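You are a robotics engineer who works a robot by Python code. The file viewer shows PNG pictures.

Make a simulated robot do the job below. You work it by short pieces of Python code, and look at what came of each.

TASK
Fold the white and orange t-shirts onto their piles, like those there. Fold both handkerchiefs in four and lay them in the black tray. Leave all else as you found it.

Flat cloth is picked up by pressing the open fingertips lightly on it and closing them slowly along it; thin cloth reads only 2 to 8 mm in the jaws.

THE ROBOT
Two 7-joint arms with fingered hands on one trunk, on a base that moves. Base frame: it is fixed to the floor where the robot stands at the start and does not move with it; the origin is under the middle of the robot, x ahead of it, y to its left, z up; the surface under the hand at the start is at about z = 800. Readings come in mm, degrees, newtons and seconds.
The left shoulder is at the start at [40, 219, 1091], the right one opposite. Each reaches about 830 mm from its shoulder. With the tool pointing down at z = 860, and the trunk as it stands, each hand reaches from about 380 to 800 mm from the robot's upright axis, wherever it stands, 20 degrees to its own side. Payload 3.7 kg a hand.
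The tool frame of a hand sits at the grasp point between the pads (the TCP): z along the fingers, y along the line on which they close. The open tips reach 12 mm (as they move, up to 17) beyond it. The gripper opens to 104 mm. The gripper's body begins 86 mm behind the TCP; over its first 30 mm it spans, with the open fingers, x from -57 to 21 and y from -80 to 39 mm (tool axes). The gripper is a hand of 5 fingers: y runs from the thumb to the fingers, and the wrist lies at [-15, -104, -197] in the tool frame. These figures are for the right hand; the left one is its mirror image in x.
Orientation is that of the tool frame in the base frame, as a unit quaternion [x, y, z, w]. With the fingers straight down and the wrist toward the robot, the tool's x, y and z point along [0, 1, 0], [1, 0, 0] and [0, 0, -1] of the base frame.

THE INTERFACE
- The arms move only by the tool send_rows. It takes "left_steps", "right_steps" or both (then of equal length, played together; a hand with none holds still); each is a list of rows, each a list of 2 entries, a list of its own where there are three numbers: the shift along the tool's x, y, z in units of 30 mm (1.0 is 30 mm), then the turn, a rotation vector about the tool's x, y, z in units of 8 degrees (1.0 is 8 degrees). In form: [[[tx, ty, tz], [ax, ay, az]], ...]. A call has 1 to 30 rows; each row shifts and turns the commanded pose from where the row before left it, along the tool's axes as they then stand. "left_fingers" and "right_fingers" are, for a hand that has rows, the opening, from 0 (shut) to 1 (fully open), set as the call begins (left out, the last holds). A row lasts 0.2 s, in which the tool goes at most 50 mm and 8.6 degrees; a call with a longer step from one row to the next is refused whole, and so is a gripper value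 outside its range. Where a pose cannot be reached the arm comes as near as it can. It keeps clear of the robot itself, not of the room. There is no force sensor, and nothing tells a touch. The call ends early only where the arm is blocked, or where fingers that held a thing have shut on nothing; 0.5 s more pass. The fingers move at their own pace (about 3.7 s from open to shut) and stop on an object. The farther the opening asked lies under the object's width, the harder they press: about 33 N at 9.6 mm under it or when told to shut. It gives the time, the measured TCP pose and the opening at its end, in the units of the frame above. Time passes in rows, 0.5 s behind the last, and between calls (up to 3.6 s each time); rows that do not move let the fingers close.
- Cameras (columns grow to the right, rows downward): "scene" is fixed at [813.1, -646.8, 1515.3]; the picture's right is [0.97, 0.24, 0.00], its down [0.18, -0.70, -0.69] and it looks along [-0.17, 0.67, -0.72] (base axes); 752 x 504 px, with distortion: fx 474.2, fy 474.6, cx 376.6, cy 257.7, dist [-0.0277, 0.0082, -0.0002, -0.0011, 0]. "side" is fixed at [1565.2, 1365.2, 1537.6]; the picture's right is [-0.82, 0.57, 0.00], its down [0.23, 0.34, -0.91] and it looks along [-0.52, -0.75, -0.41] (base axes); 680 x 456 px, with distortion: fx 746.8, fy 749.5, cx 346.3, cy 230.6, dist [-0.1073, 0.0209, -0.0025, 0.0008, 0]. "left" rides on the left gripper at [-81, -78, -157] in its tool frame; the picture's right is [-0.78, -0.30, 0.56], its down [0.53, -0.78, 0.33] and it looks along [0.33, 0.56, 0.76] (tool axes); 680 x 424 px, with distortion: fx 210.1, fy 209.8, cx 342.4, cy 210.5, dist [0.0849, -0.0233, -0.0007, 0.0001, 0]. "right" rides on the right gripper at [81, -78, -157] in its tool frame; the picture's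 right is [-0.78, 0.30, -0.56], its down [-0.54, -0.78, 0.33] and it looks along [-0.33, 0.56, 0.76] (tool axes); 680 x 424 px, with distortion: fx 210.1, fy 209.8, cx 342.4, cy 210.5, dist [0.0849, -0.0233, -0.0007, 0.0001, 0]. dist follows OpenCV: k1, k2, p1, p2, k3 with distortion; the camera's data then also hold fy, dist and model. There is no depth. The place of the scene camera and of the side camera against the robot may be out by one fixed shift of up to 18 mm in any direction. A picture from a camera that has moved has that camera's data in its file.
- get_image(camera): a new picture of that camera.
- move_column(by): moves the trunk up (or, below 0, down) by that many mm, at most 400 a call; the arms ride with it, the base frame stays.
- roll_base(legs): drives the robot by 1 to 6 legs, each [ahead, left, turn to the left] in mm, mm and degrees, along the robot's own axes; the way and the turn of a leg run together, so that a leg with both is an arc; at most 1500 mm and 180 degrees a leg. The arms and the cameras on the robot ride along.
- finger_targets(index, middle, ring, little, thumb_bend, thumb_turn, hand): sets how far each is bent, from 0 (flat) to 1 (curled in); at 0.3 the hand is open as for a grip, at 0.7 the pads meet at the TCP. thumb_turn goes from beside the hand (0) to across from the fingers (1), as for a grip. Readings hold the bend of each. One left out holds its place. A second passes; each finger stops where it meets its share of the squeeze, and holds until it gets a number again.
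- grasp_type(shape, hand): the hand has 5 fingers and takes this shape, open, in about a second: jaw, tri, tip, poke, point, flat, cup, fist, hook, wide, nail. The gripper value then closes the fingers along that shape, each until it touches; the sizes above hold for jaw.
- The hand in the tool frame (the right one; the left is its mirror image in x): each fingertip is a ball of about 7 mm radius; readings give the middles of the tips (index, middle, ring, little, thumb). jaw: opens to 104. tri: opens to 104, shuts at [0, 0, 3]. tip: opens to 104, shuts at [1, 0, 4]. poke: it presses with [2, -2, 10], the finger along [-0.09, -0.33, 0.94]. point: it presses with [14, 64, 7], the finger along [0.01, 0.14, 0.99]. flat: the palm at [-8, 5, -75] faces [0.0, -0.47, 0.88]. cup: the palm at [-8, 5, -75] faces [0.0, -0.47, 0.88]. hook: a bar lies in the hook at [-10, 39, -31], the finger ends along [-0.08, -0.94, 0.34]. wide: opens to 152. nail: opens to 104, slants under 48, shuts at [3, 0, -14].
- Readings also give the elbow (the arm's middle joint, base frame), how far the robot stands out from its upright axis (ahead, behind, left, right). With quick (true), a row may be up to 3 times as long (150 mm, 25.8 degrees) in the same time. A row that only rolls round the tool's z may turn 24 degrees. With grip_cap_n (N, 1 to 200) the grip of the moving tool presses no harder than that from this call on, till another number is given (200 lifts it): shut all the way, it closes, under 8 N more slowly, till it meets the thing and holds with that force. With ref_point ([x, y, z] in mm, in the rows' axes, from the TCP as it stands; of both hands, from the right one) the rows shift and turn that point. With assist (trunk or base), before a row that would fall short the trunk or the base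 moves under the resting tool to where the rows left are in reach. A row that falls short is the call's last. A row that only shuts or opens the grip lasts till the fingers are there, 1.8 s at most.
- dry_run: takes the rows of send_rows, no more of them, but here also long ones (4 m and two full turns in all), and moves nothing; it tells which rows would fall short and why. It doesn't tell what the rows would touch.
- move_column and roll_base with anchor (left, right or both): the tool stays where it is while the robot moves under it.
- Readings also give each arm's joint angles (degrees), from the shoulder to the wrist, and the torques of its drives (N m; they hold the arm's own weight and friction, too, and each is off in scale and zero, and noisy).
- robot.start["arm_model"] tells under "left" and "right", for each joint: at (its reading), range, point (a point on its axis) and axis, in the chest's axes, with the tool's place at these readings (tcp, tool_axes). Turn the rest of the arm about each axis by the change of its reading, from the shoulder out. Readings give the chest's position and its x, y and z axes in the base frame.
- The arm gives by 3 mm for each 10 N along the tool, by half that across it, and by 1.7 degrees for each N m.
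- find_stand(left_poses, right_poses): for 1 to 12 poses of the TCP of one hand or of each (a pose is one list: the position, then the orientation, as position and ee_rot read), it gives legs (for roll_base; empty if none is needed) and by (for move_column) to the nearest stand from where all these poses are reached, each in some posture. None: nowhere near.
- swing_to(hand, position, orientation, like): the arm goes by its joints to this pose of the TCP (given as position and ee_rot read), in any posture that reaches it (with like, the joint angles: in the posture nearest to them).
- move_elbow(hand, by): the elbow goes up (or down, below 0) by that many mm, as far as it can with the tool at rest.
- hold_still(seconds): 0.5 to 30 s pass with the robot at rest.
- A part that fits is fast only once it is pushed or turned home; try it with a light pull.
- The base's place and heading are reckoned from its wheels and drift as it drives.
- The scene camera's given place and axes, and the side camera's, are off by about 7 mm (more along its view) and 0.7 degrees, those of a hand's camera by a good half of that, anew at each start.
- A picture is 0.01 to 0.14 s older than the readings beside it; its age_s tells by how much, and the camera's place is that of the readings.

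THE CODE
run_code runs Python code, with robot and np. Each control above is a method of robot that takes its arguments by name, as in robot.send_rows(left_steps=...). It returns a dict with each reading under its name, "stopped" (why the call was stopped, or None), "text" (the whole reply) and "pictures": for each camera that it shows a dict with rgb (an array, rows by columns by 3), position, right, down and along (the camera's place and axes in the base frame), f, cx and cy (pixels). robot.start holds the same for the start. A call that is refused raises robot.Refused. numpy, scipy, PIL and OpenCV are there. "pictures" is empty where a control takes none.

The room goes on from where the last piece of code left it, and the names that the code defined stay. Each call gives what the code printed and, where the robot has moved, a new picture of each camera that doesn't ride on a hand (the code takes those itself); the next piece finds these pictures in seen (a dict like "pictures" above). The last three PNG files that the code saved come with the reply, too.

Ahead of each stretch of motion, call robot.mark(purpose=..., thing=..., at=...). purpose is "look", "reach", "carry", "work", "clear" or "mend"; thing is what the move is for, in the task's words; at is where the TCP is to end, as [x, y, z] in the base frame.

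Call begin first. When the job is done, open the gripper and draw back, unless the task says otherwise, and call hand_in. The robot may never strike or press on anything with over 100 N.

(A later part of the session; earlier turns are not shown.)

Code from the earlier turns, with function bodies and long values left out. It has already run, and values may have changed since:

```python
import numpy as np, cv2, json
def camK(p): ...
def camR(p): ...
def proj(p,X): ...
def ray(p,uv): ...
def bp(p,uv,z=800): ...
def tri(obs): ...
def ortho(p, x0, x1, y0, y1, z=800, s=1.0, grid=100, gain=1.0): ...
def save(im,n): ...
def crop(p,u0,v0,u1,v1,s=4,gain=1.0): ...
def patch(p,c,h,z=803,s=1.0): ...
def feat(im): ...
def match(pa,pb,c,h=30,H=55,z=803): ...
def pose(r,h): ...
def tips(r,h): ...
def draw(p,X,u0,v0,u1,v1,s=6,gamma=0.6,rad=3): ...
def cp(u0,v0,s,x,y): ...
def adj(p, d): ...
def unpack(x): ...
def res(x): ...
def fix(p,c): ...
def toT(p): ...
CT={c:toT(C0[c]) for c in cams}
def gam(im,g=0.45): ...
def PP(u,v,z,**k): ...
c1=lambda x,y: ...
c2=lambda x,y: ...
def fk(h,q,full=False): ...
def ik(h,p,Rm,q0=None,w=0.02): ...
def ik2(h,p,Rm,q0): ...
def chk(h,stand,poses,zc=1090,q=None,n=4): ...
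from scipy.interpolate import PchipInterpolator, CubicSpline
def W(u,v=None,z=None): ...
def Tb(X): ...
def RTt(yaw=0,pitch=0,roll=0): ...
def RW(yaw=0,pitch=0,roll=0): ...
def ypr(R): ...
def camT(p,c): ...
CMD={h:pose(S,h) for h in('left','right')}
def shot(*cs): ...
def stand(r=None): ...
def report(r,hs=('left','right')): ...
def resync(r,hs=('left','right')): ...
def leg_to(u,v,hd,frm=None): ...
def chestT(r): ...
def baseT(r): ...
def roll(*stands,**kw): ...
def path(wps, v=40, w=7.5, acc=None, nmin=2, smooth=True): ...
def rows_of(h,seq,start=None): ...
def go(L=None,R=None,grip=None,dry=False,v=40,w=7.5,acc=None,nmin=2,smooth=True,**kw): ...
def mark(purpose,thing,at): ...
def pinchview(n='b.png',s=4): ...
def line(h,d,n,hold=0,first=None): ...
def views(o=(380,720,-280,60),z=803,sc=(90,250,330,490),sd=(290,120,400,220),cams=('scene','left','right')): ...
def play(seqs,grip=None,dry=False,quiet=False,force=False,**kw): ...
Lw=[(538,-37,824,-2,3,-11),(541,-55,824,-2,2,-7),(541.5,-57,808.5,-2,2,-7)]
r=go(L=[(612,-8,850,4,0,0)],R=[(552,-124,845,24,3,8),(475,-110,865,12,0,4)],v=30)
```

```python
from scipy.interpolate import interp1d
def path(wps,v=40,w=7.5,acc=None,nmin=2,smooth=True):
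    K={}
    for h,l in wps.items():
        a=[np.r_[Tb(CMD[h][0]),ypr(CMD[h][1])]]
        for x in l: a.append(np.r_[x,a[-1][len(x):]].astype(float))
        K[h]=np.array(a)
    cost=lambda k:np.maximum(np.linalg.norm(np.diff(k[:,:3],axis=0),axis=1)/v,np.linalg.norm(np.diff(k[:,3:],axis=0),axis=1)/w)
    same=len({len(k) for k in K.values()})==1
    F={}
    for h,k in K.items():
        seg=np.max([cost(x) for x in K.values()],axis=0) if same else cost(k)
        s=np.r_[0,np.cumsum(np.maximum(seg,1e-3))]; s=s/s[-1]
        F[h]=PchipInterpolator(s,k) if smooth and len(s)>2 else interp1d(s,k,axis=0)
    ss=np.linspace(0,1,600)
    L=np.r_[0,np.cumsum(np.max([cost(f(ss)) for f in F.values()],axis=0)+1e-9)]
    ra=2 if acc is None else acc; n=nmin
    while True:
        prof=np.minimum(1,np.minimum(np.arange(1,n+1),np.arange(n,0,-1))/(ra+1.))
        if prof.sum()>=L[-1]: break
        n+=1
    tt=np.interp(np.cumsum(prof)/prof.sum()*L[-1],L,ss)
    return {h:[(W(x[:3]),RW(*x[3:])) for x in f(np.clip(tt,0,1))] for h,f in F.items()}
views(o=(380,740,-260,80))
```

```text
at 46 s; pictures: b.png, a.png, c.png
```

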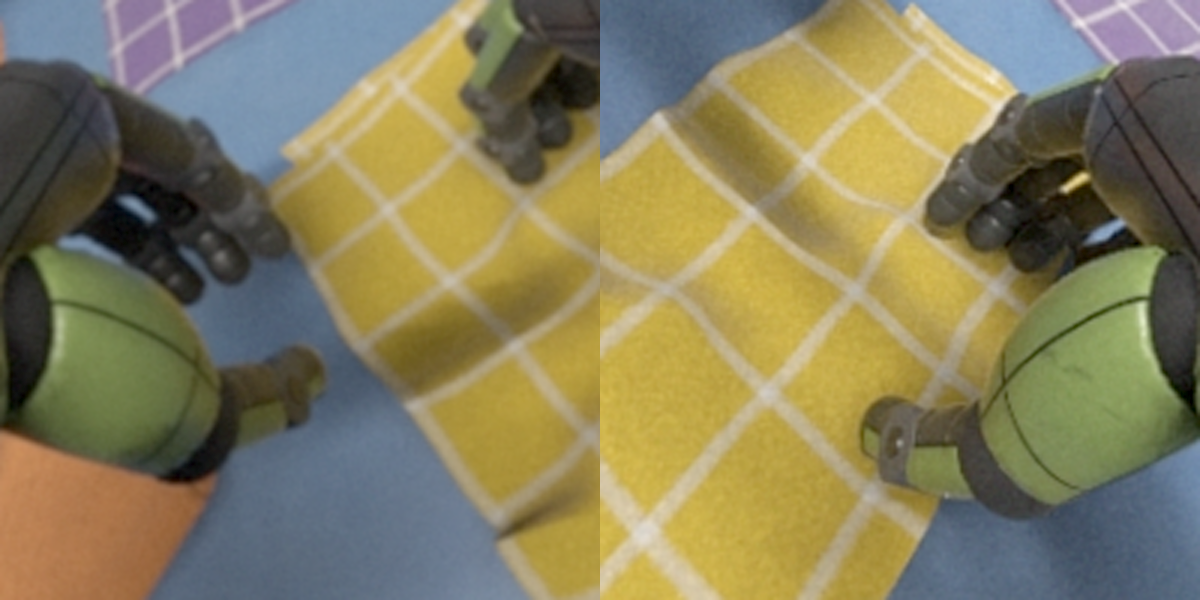

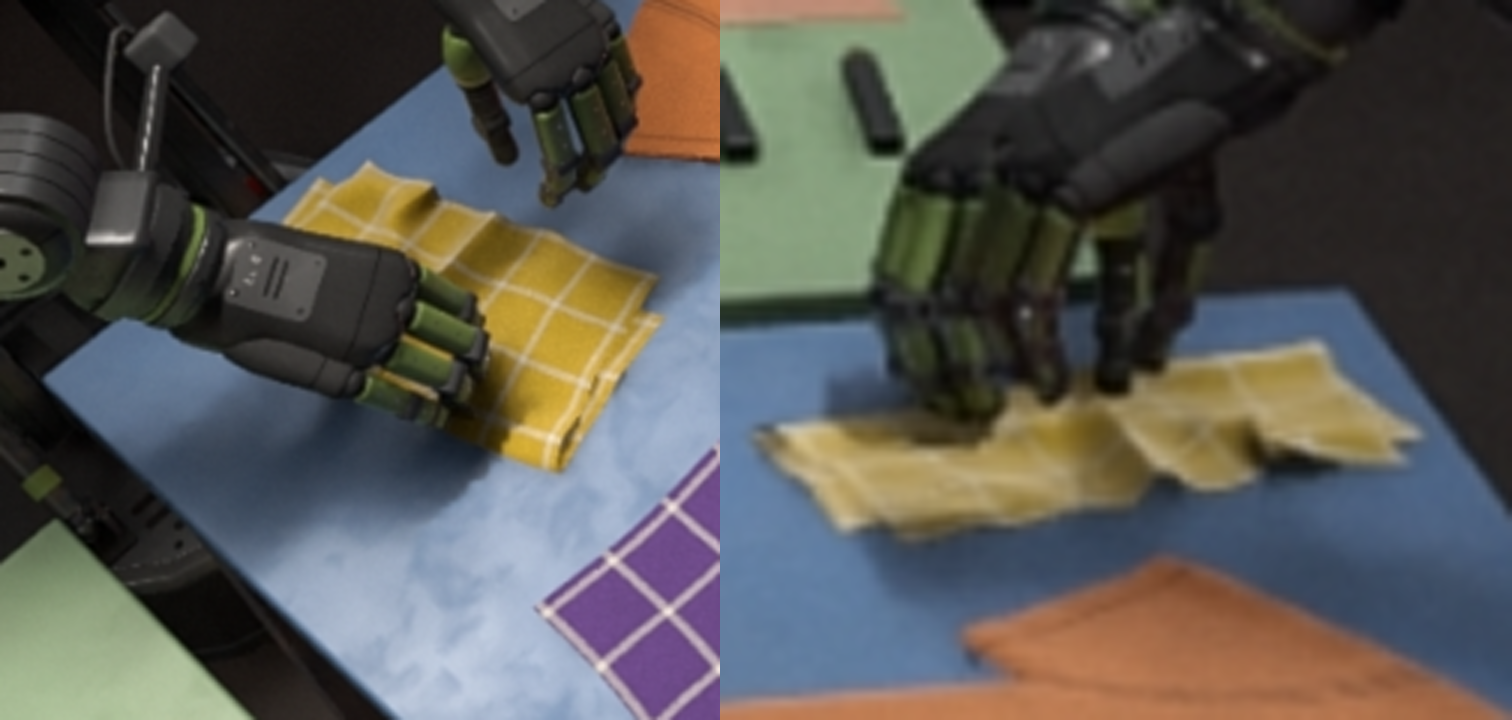

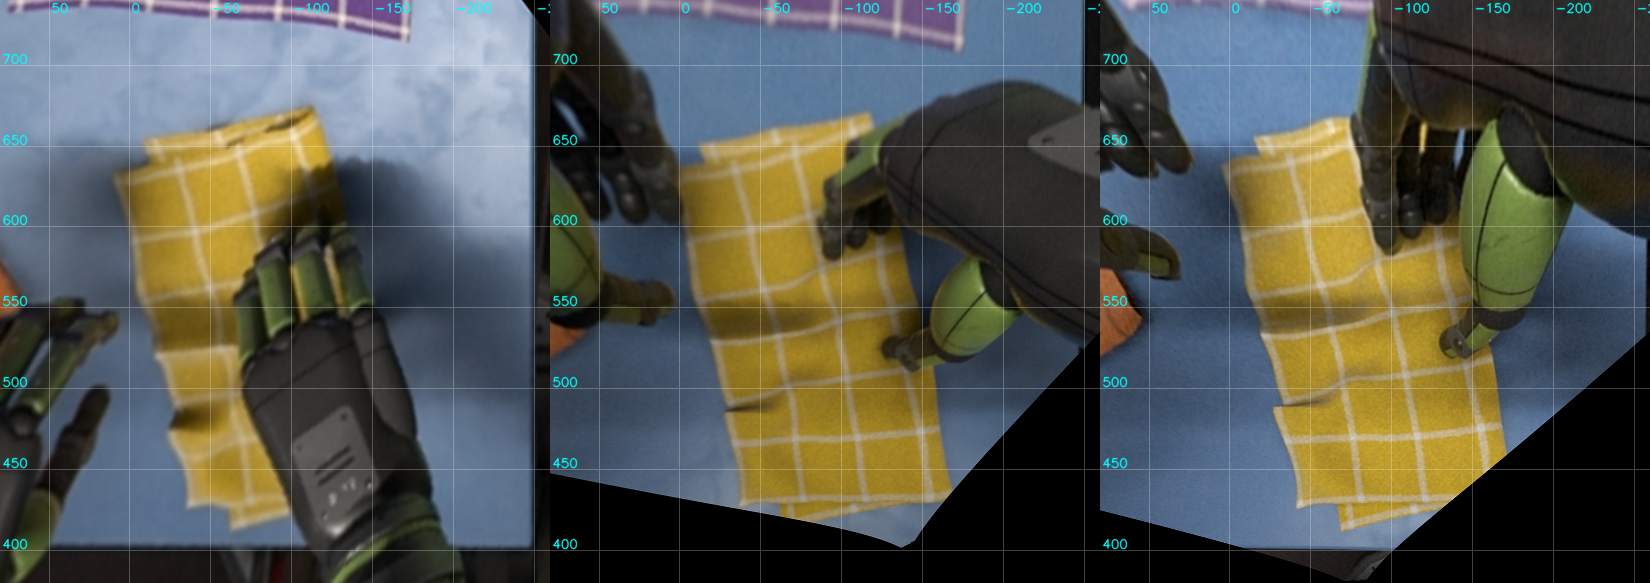

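```python
mark('mend','yellow handkerchief',(614,-11,807))
r=go(L=[(595,-10,860,6,0,-3),(612,-11,845,9,0,0),(614,-11,826,10,0,0)],R=[(550,-124,845,24,3,9),(470,-85,855,13,0,0),(451,-46,830,10,0,-6)],v=25,grip={'right':24})
r=go(L=[(614,-11,806.5,10,0,0)],R=[(451,-46,810.5,10,0,-6)],v=10)
views(o=(380,740,-260,80))
```

```text
left [612.5 -10.3 826. ] ypr [10.3  0.2  0. ] dev [-1.5  0.7  0. ] grip 25.2 q [ 67  19 -66  79  32 -83  62] tipz [822.2 821.5 826.4 837.4 822.8]
right [450.8 -45.7 830. ] ypr [10.3  0.2 -5.6] dev [-0.2  0.3  0. ] grip 23.8 q [  70    8  -81  103 -146   97 -107] tipz [825.9 827.1 831.7 845.9 826.6]
t 48.7 stand [ -10.1 -106.9    0.3] chest z 1089.2
left [612.9 -10.6 810.5] ypr [10.3  0.3 -0.1] dev [-1.1  0.4  4. ] grip 25.2 q [ 66  19 -66  78  31 -81  62] tipz [806.7 806.  810.9 821.8 807.3]
right [450.9 -45.  814.9] ypr [10.3  0.5 -5.6] dev [-0.1  1.   4.4] grip 24.9 q [  74    9  -88  102 -143   92 -101] tipz [810.5 812.1 816.7 830.9 811.4]
t 50.0 stand [ -10.1 -106.9    0.3] chest z 1089.7
at 50 s; pictures: scene, side, b.png, a.png, c.png
```

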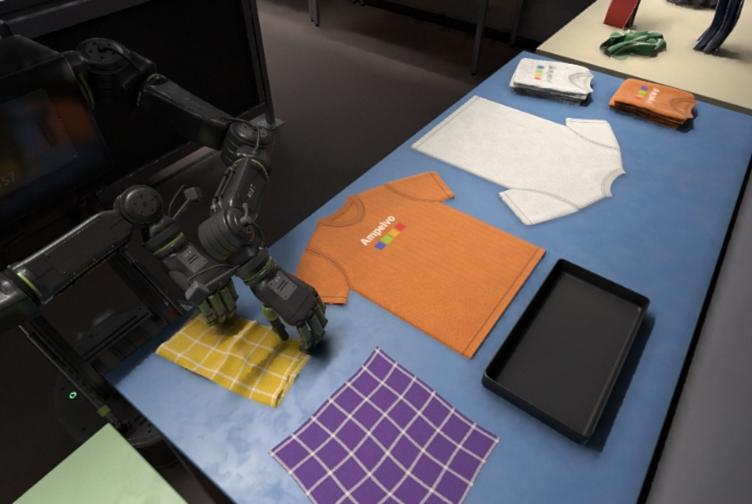

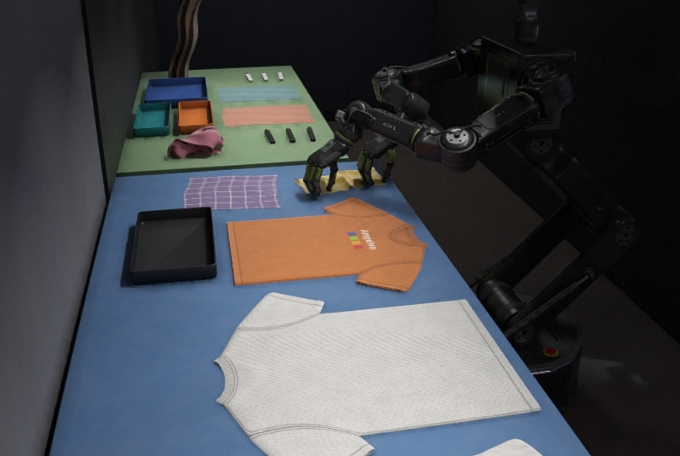

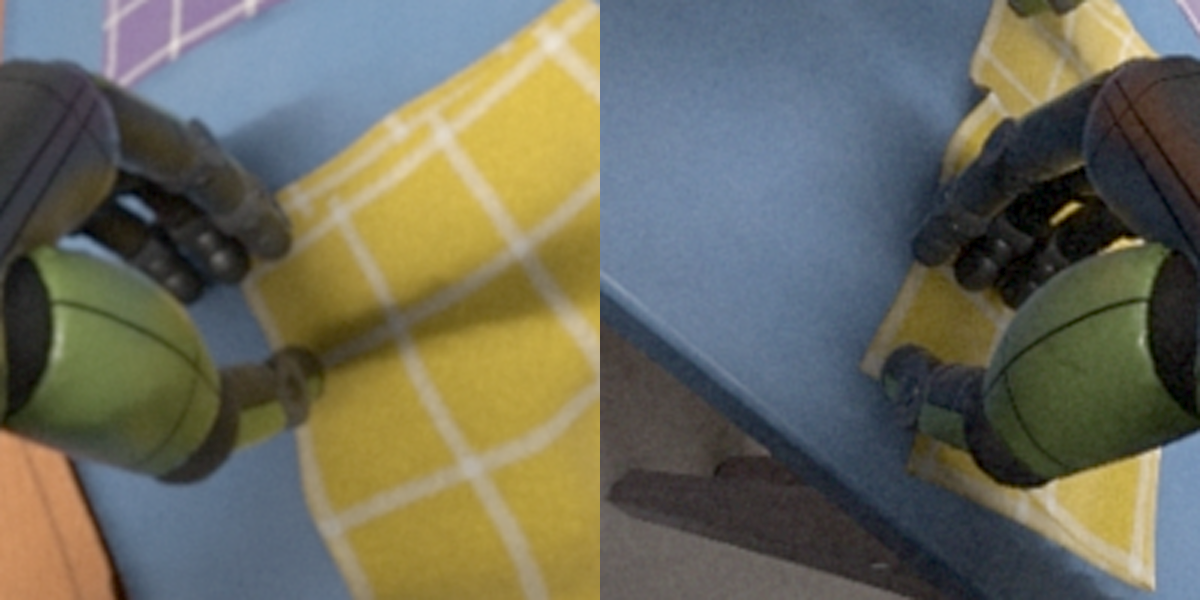

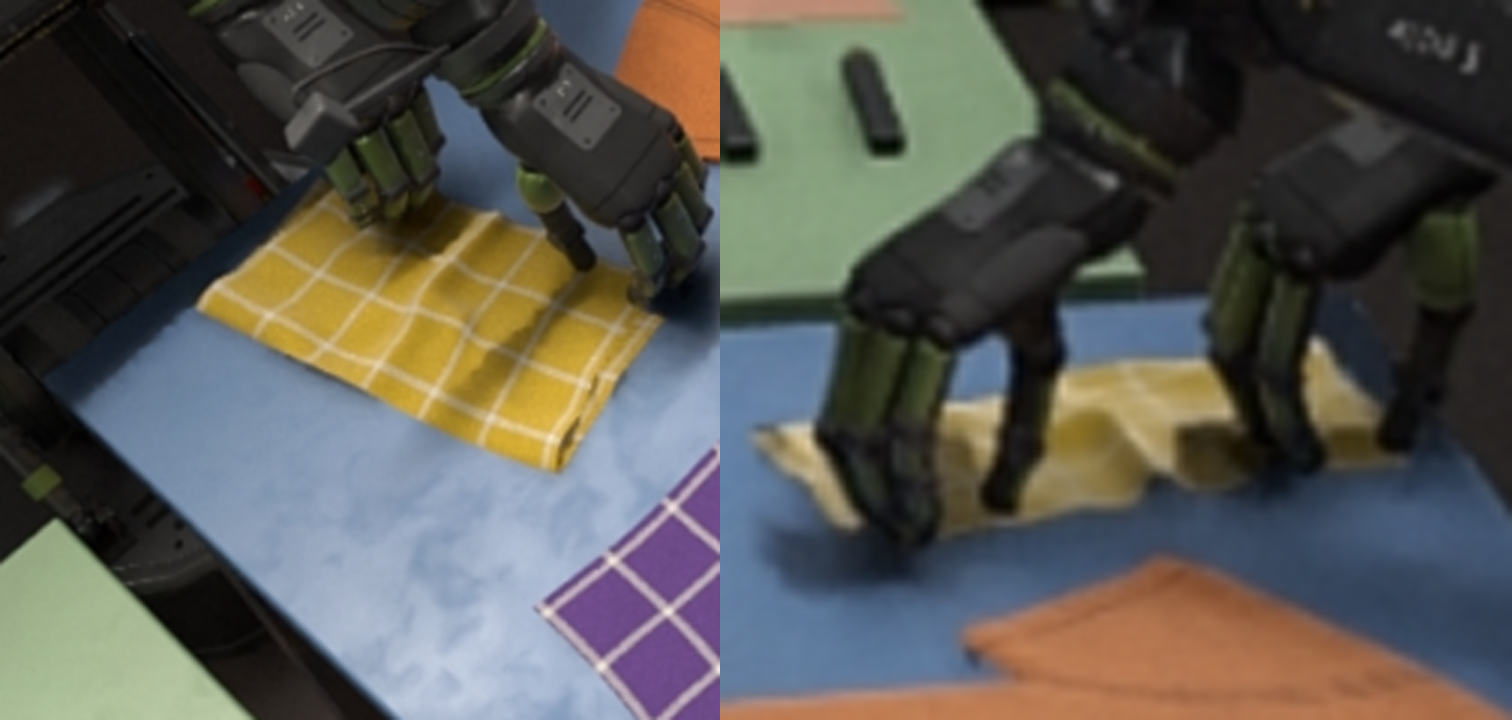

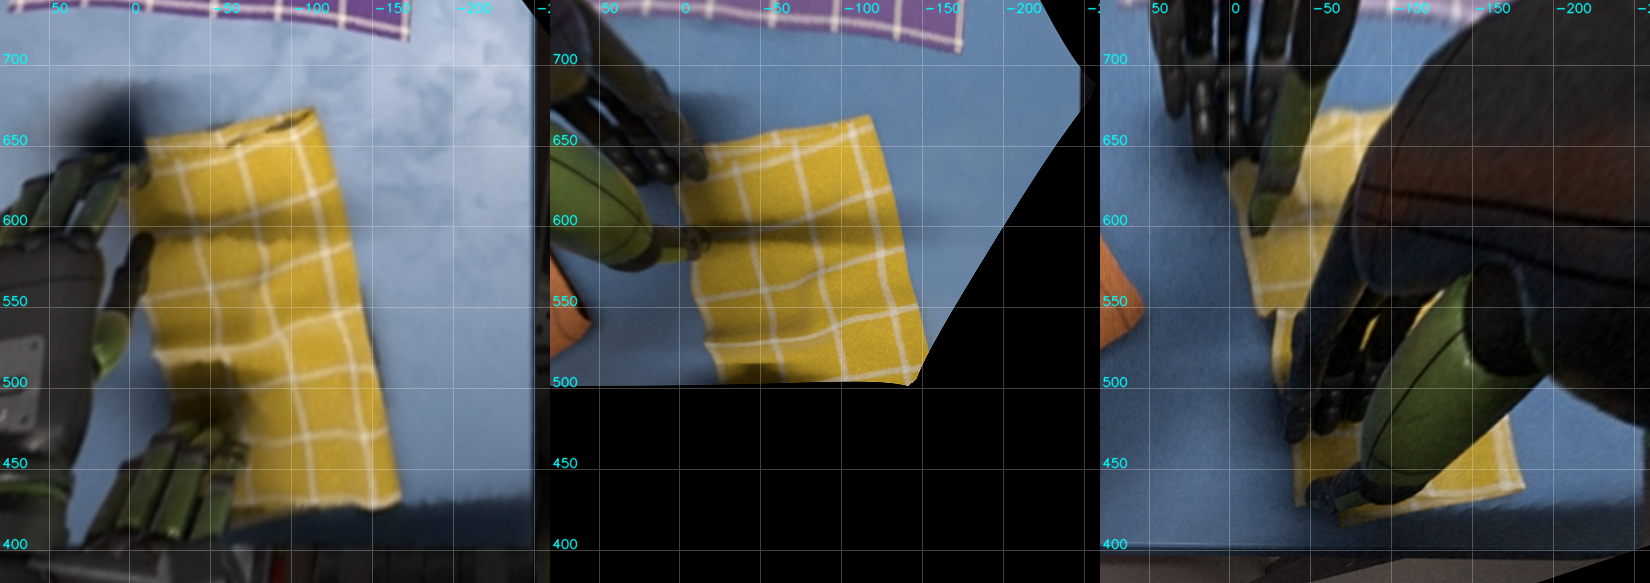

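```python
mark('mend','yellow handkerchief',(620,-40,860))
r=play({'left':line('left',(0,0,0),5),'right':line('right',(0,0,0),5)},grip=0)
print(r['left_fingertips'],r['right_fingertips'])
shot('left','right'); pinchview('d.png',s=4)
r=go(L=[(616,-15,830,11,0,0),(624,-45,870,12,0,0)],R=[(450,-51,834,11,0,-4),(457,-83,874,12,0,0)],v=20)
views(o=(380,740,-260,80))
```

```text
left [613.2 -11.5 811.1] ypr [10.3  0.3 -0.1] dev [-0.8 -0.5  4.6] grip 0.0 q [ 66  19 -66  78  31 -81  62] tipz [805.9 807.6 810.7 822.7 807. ]
right [452.2 -45.7 814.5] ypr [10.1  0.6 -5.6] dev [1.2 0.3 4. ] grip 0.0 q [  74    9  -88  102 -143   92 -101] tipz [809.8 811.6 816.6 830.9 814.1]
t 52.5 stand [ -10.1 -106.9    0.3] chest z 1089.7
[[-5.9, 4.2, 5.2], [6.5, 4.6, 3.5], [27.8, -0.8, 0.3], [43.0, 1.8, -11.7], [-0.2, -7.0, 4.1]] [[7.3, 1.7, 4.0], [-11.7, 0.7, 4.1], [-27.2, -1.3, 0.6], [-42.8, 2.2, -12.2], [-2.1, 0.2, 0.6]]
left [622.3 -44.6 869.8] ypr [11.7  0.2  0.1] dev [-1.7  0.4 -0.2] grip 0.0 q [ 73  13 -65  74  34 -87  62] tipz [865.  866.3 869.5 881.6 867.4]
right [456.5 -82.7 874. ] ypr [12.2 -0.   0.2] dev [-0.5  0.3  0. ] grip 0.0 q [  78   19  -81  110 -135   90 -105] tipz [869.7 871.3 874.2 886.2 872. ]
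t 55.1 stand [ -10.1 -106.9    0.3] chest z 1089.6
at 55 s; pictures: scene, side, b.png, a.png, c.png
```

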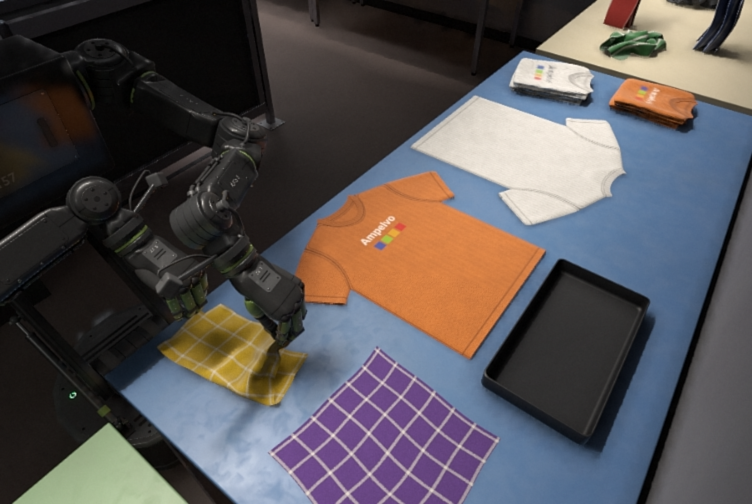

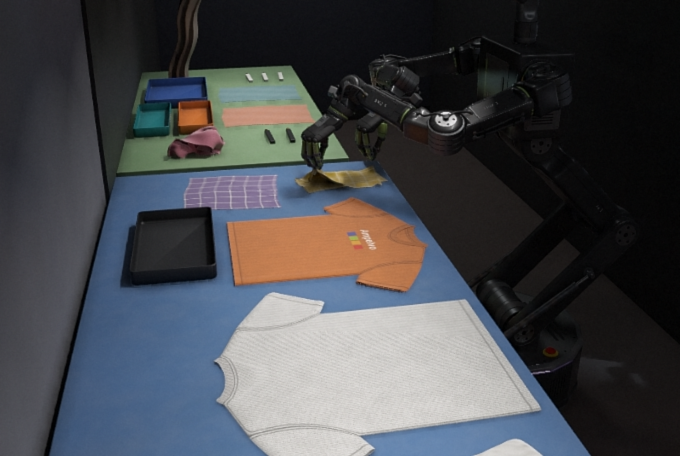

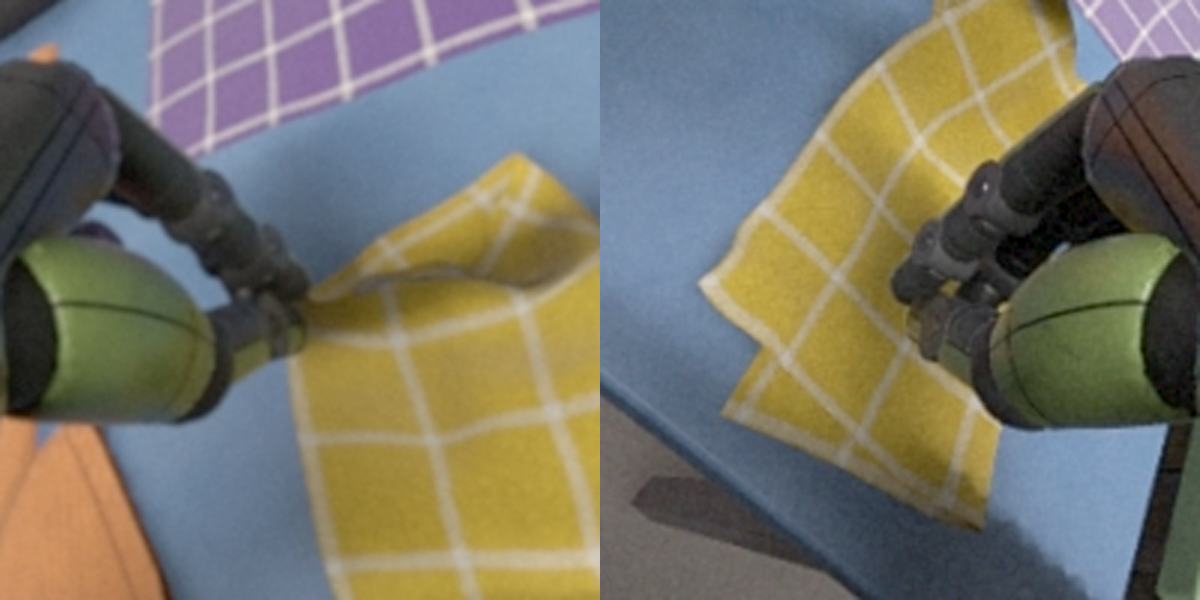

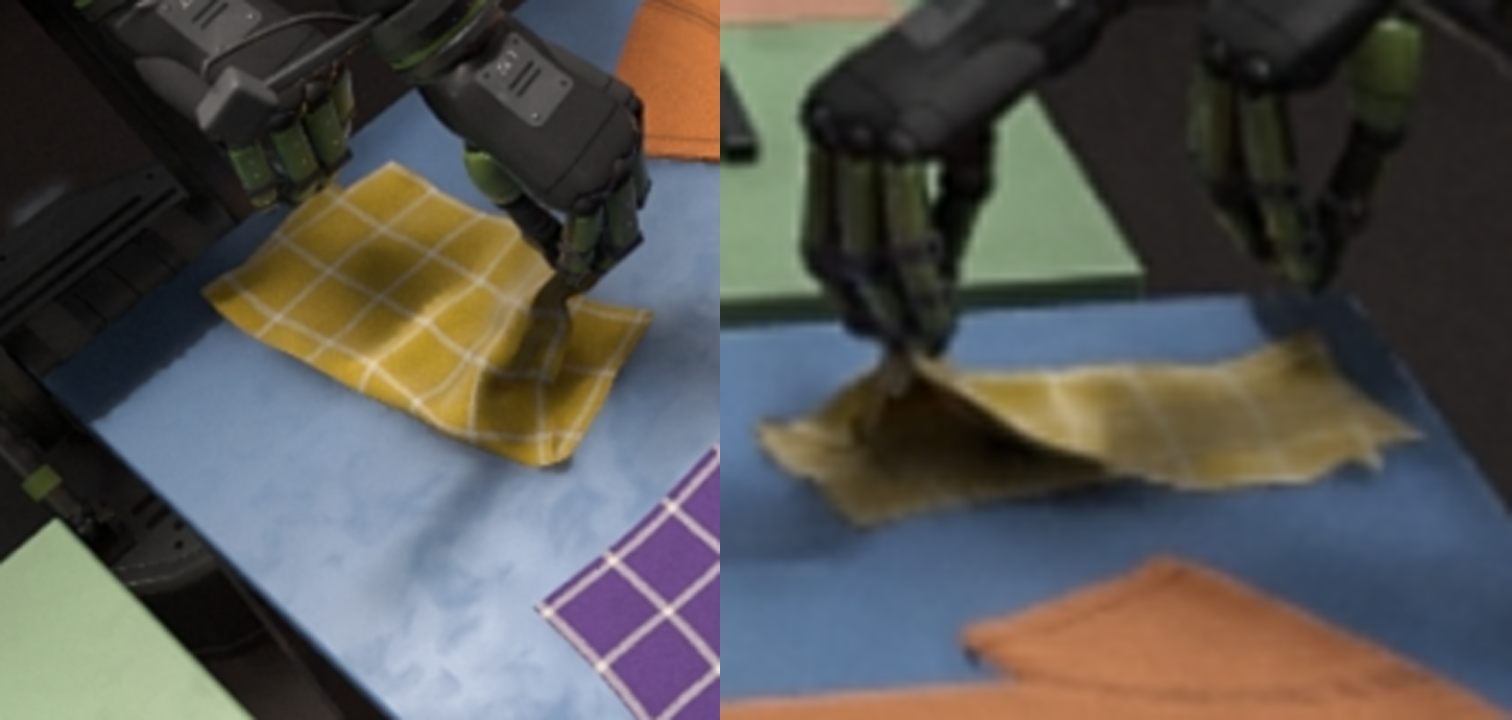

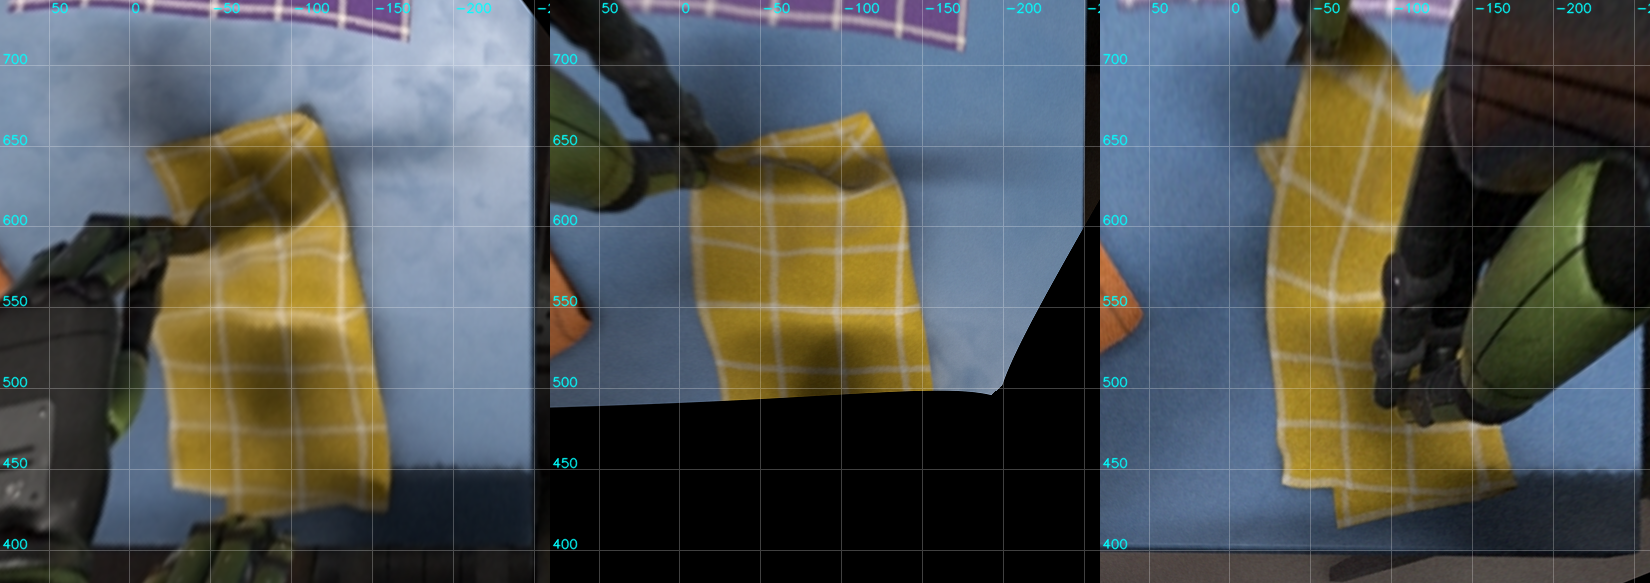

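View /workdir/runs/start0/d.png

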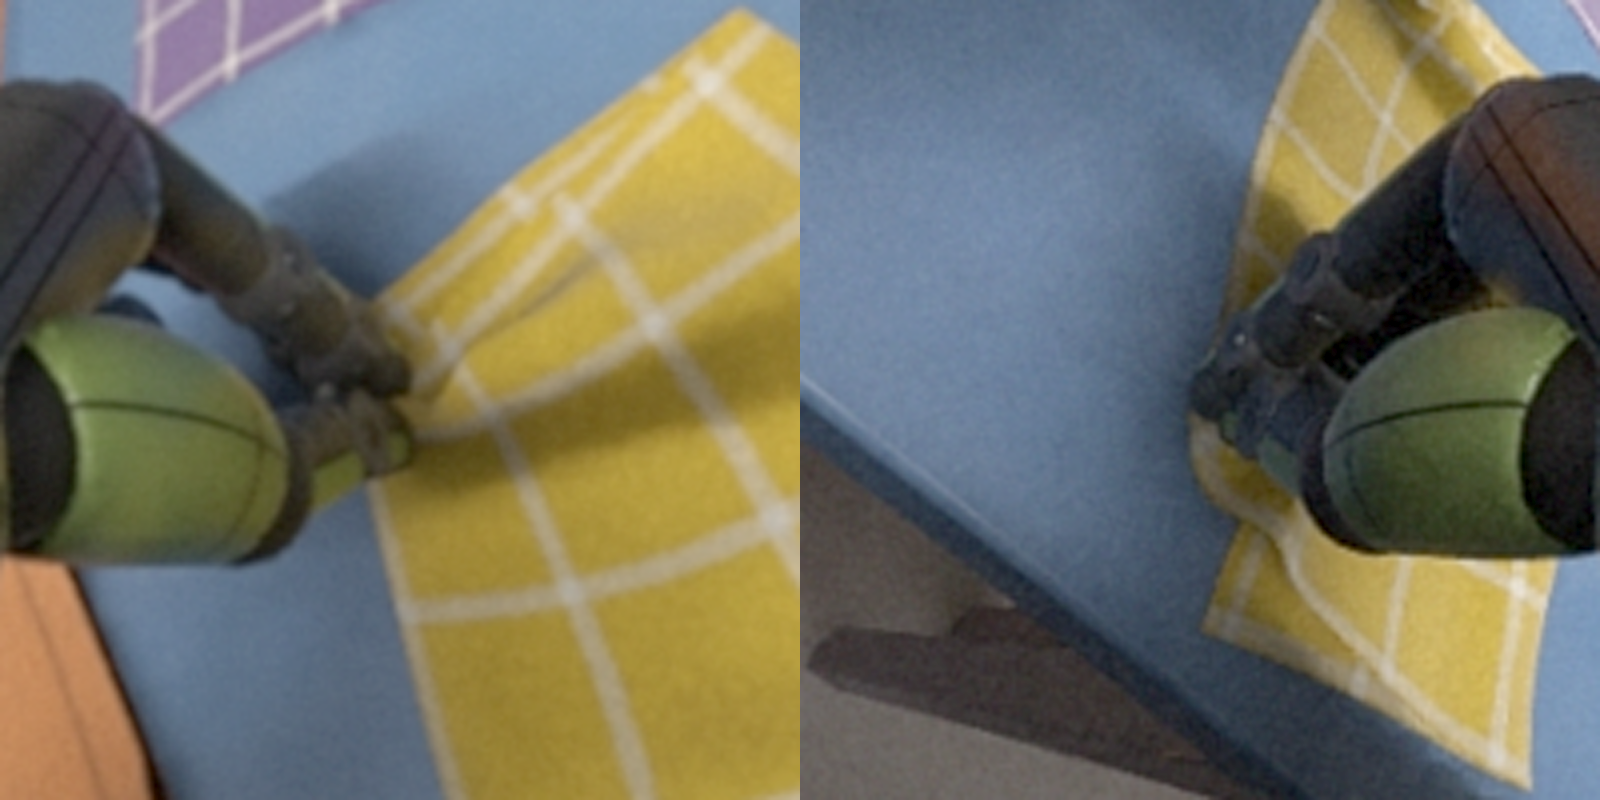

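```python
mark('mend','yellow handkerchief',(468,-48,810.5))
r=go(L=[(618,-35,852,11,0,0)],R=[(464,-58,860,7,0,-3),(468,-48,828,5,0,-4)],v=12,grip={'right':28},nmin=6)
shot('right'); save(ortho(CT['right'],390,560,-150,20,z=806,s=4,grid=10),'a.png'); print(Tb(tips(r,'right')))
```

```text
left [616.3 -34.7 852.2] ypr [11.3  0.2  0. ] dev [-1.7  0.3  0.2] grip 0.0 q [ 70  15 -66  76  33 -86  62] tipz [847.4 848.7 851.9 863.9 849.8]
right [468.1 -47.9 828.2] ypr [ 5.3  0.2 -3.8] dev [0.1 0.1 0.2] grip 25.8 q [  76    9  -87   99 -141   92  -98] tipz [823.9 825.  830.4 842.4 824.5]
t 57.2 stand [ -10.1 -106.9    0.3] chest z 1089.7
[[489.7  -39.66 823.94]
 [490.17 -56.76 824.98]
 [492.86 -73.06 830.4 ]
 [494.4  -86.91 842.35]
 [446.44 -49.74 824.52]]
at 57 s; pictures: scene, side, a.png
```

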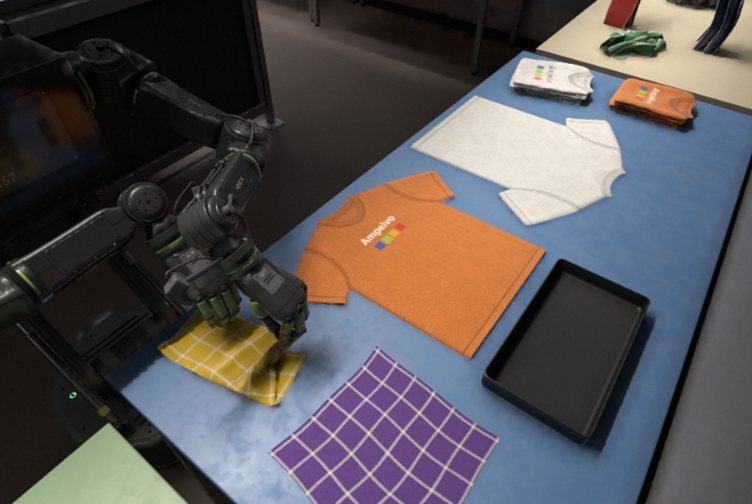

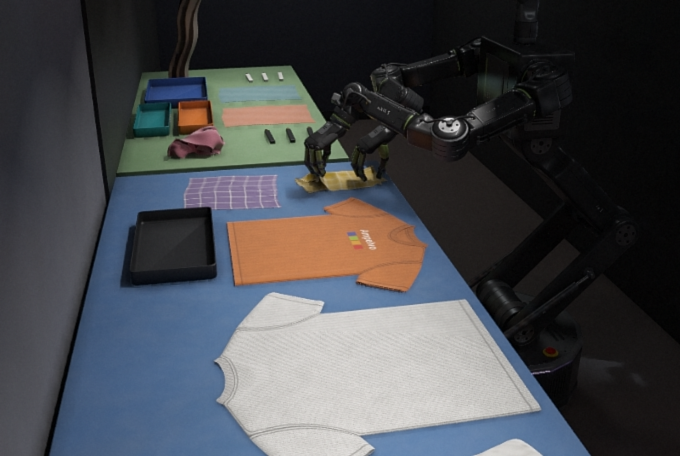

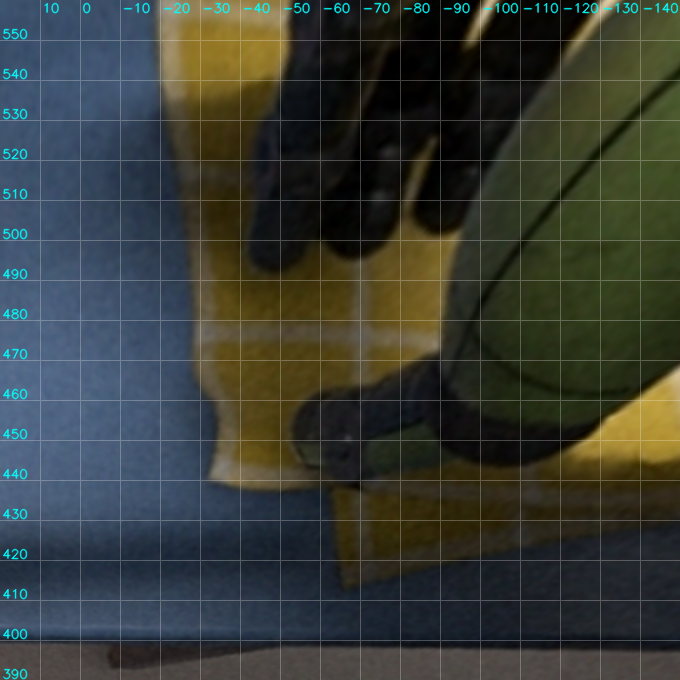

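```python
mark('mend','yellow handkerchief',(468,-48,810.5))
r=go(R=[(468,-48,810.5,5,-0.5,-4)],v=10)
r=play({'right':line('right',(0,0,0),6)},grip=0)
print(r['right_fingertips'])
shot('left','right'); pinchview('d.png',s=4)
r=go(L=[(622,-40,858,11,0,0),(628,-62,882,12,0,0)],R=[(463,-58,840,8,0,-2),(463,-99,886,12,0,0)],v=20)
views(o=(380,740,-260,80))
```

```text
right [468.  -47.3 815.2] ypr [ 5.3  0.  -3.9] dev [0.  0.7 4.7] grip 26.1 q [  74    9  -87   98 -142   92  -99] tipz [810.9 811.9 817.3 829.3 811.6]
t 58.2 stand [ -10.1 -106.9    0.3] chest z 1089.7
right [468.6 -46.5 815.3] ypr [ 5.2  0.1 -3.8] dev [0.6 1.5 4.8] grip 0.0 q [  74    9  -87   98 -143   91  -99] tipz [810.  810.7 816.5 830.5 812.4]
t 60.8 stand [ -10.1 -106.9    0.3] chest z 1089.6
[[6.6, 5.3, 4.9], [-9.4, 3.8, 5.2], [-27.3, -1.6, 0.6], [-43.1, 1.7, -12.4], [-1.4, -4.7, 3.0]]
left [626.3 -62.6 882. ] ypr [11.9  0.1  0.2] dev [-1.7 -0.6  0. ] grip 0.0 q [ 74  10 -65  70  33 -88  62] tipz [877.2 878.5 881.8 893.9 879.6]
right [463.4 -99.4 886.8] ypr [12.2  0.5  0.2] dev [ 0.4 -0.4  0.8] grip 0.0 q [  80   22  -80  111 -133   89 -106] tipz [881.6 881.6 886.1 899.1 883.3]
t 62.6 stand [ -10.1 -106.9    0.3] chest z 1089.4
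at 63 s; pictures: scene, side, b.png, a.png, c.png
```

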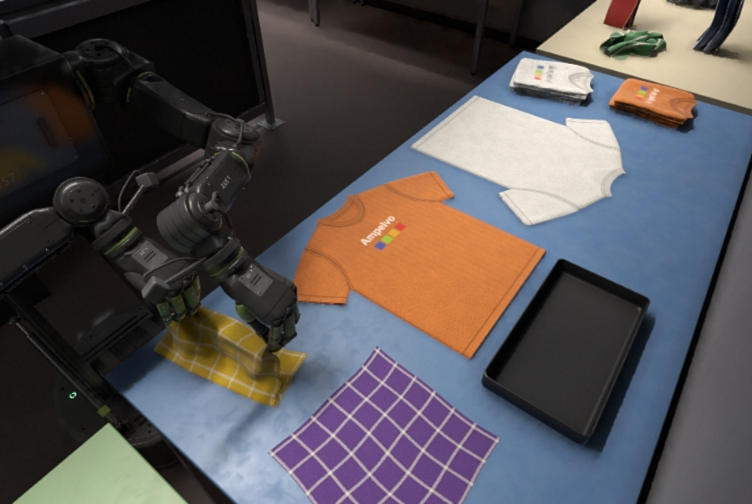

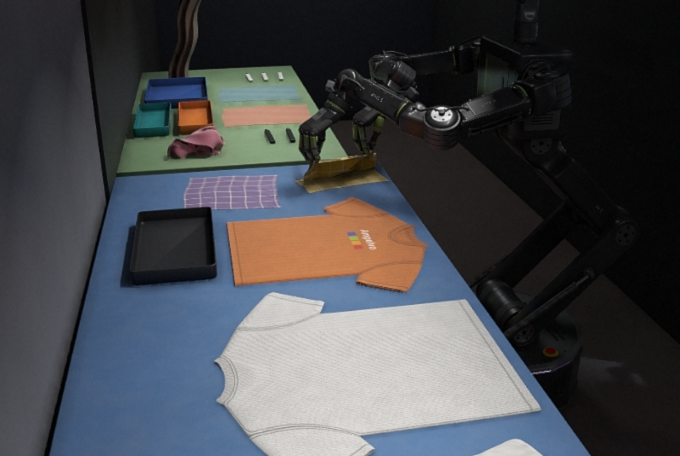

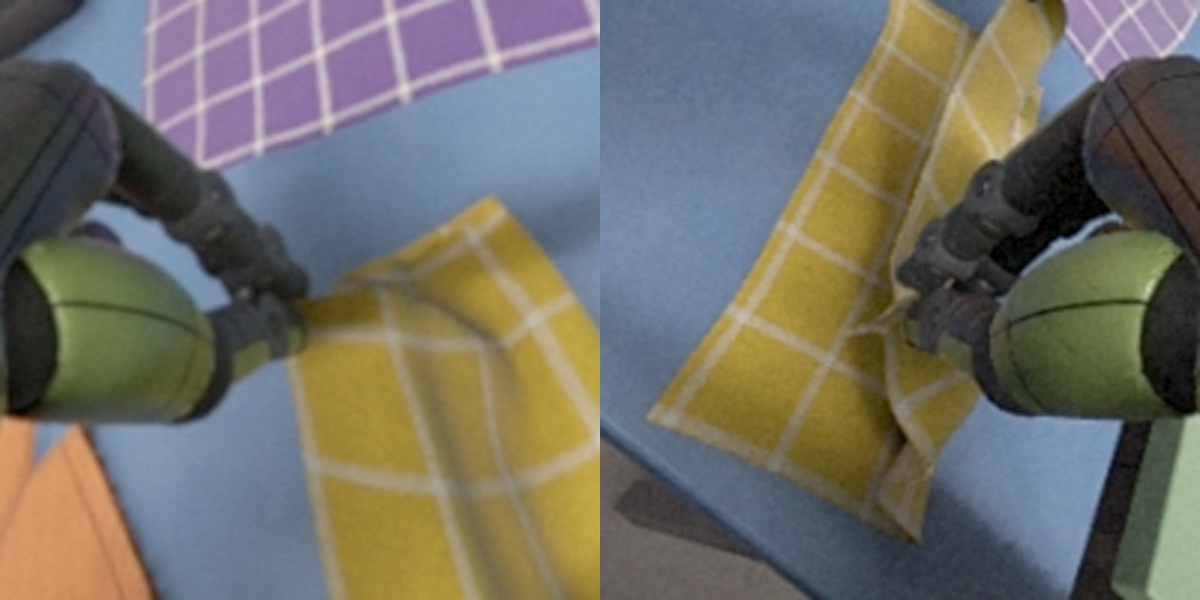

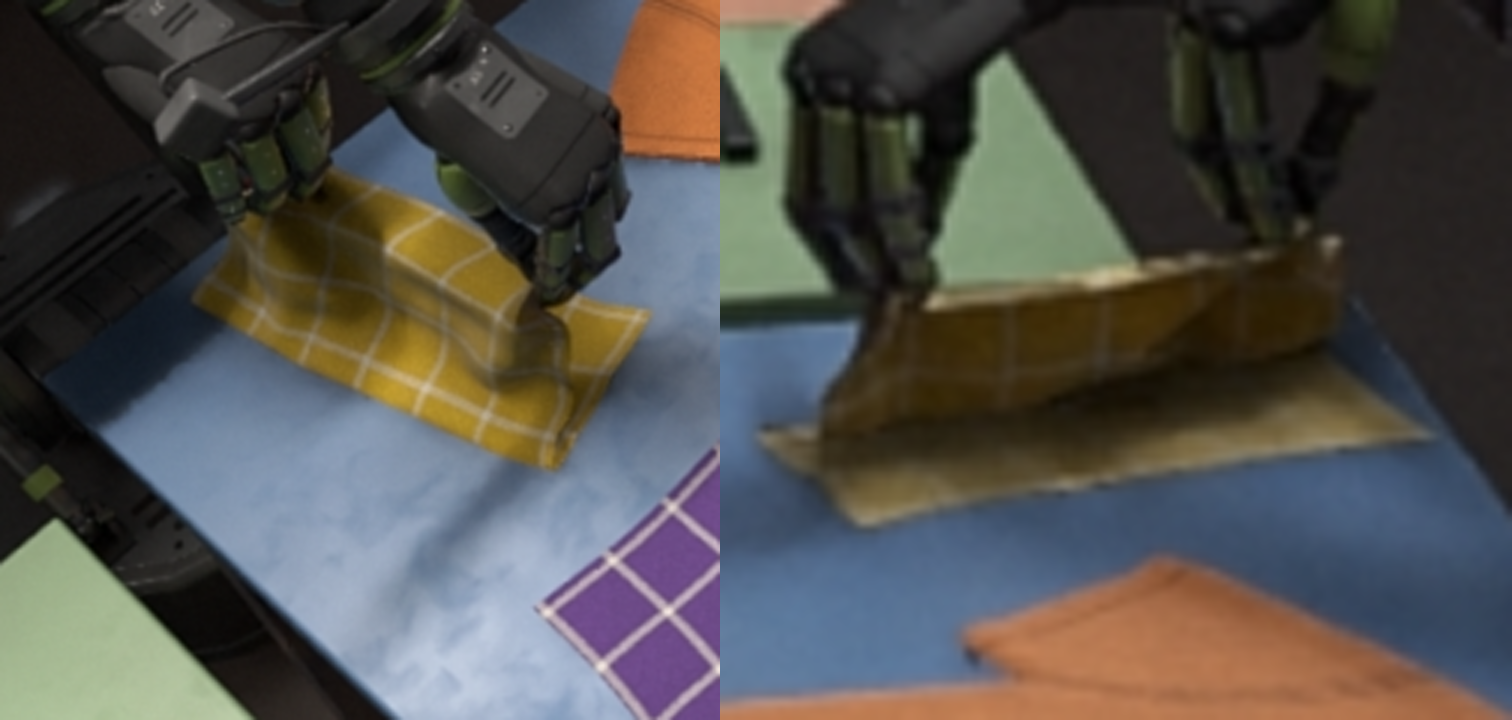

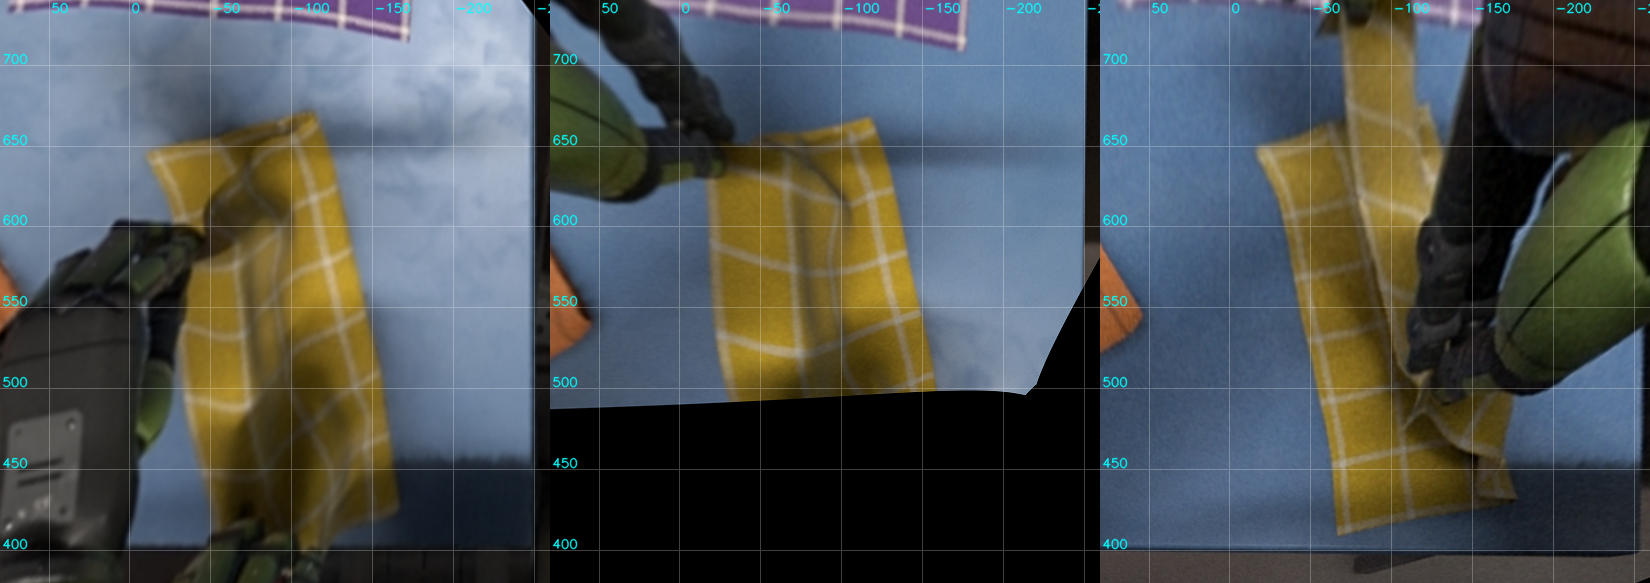

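```python
mark('mend','yellow handkerchief',(642,-142,920))
r=go(L=[(635,-100,912,12,0,0),(643,-145,920,12,0,0)],R=[(470,-138,915,12,0,0),(478,-183,921,12,0,0)],v=22)
shot('scene','side','left','right')
A=np.hstack([ortho(CT[c],380,740,-260,80,z=803,s=1.6,grid=50) for c in('scene','left','right')]); save(A,'d.png')
```

```text
left [ 641.1 -146.4  919.1] ypr [11.8  0.2  0.4] dev [-1.9 -1.4 -0.9] grip 0.0 q [ 86  -5 -73  50  42 -84  64] tipz [914.3 915.7 919.  931.1 916.7]
right [ 479.  -184.2  921.2] ypr [12.2  0.5  0.2] dev [ 1.  -1.2  0.2] grip 0.0 q [  81   36  -74  116 -126   86 -116] tipz [916.  916.  920.5 933.5 917.7]
t 64.4 stand [ -10.1 -106.9    0.3] chest z 1089.7
at 65 s; pictures: scene, side, d.png
```

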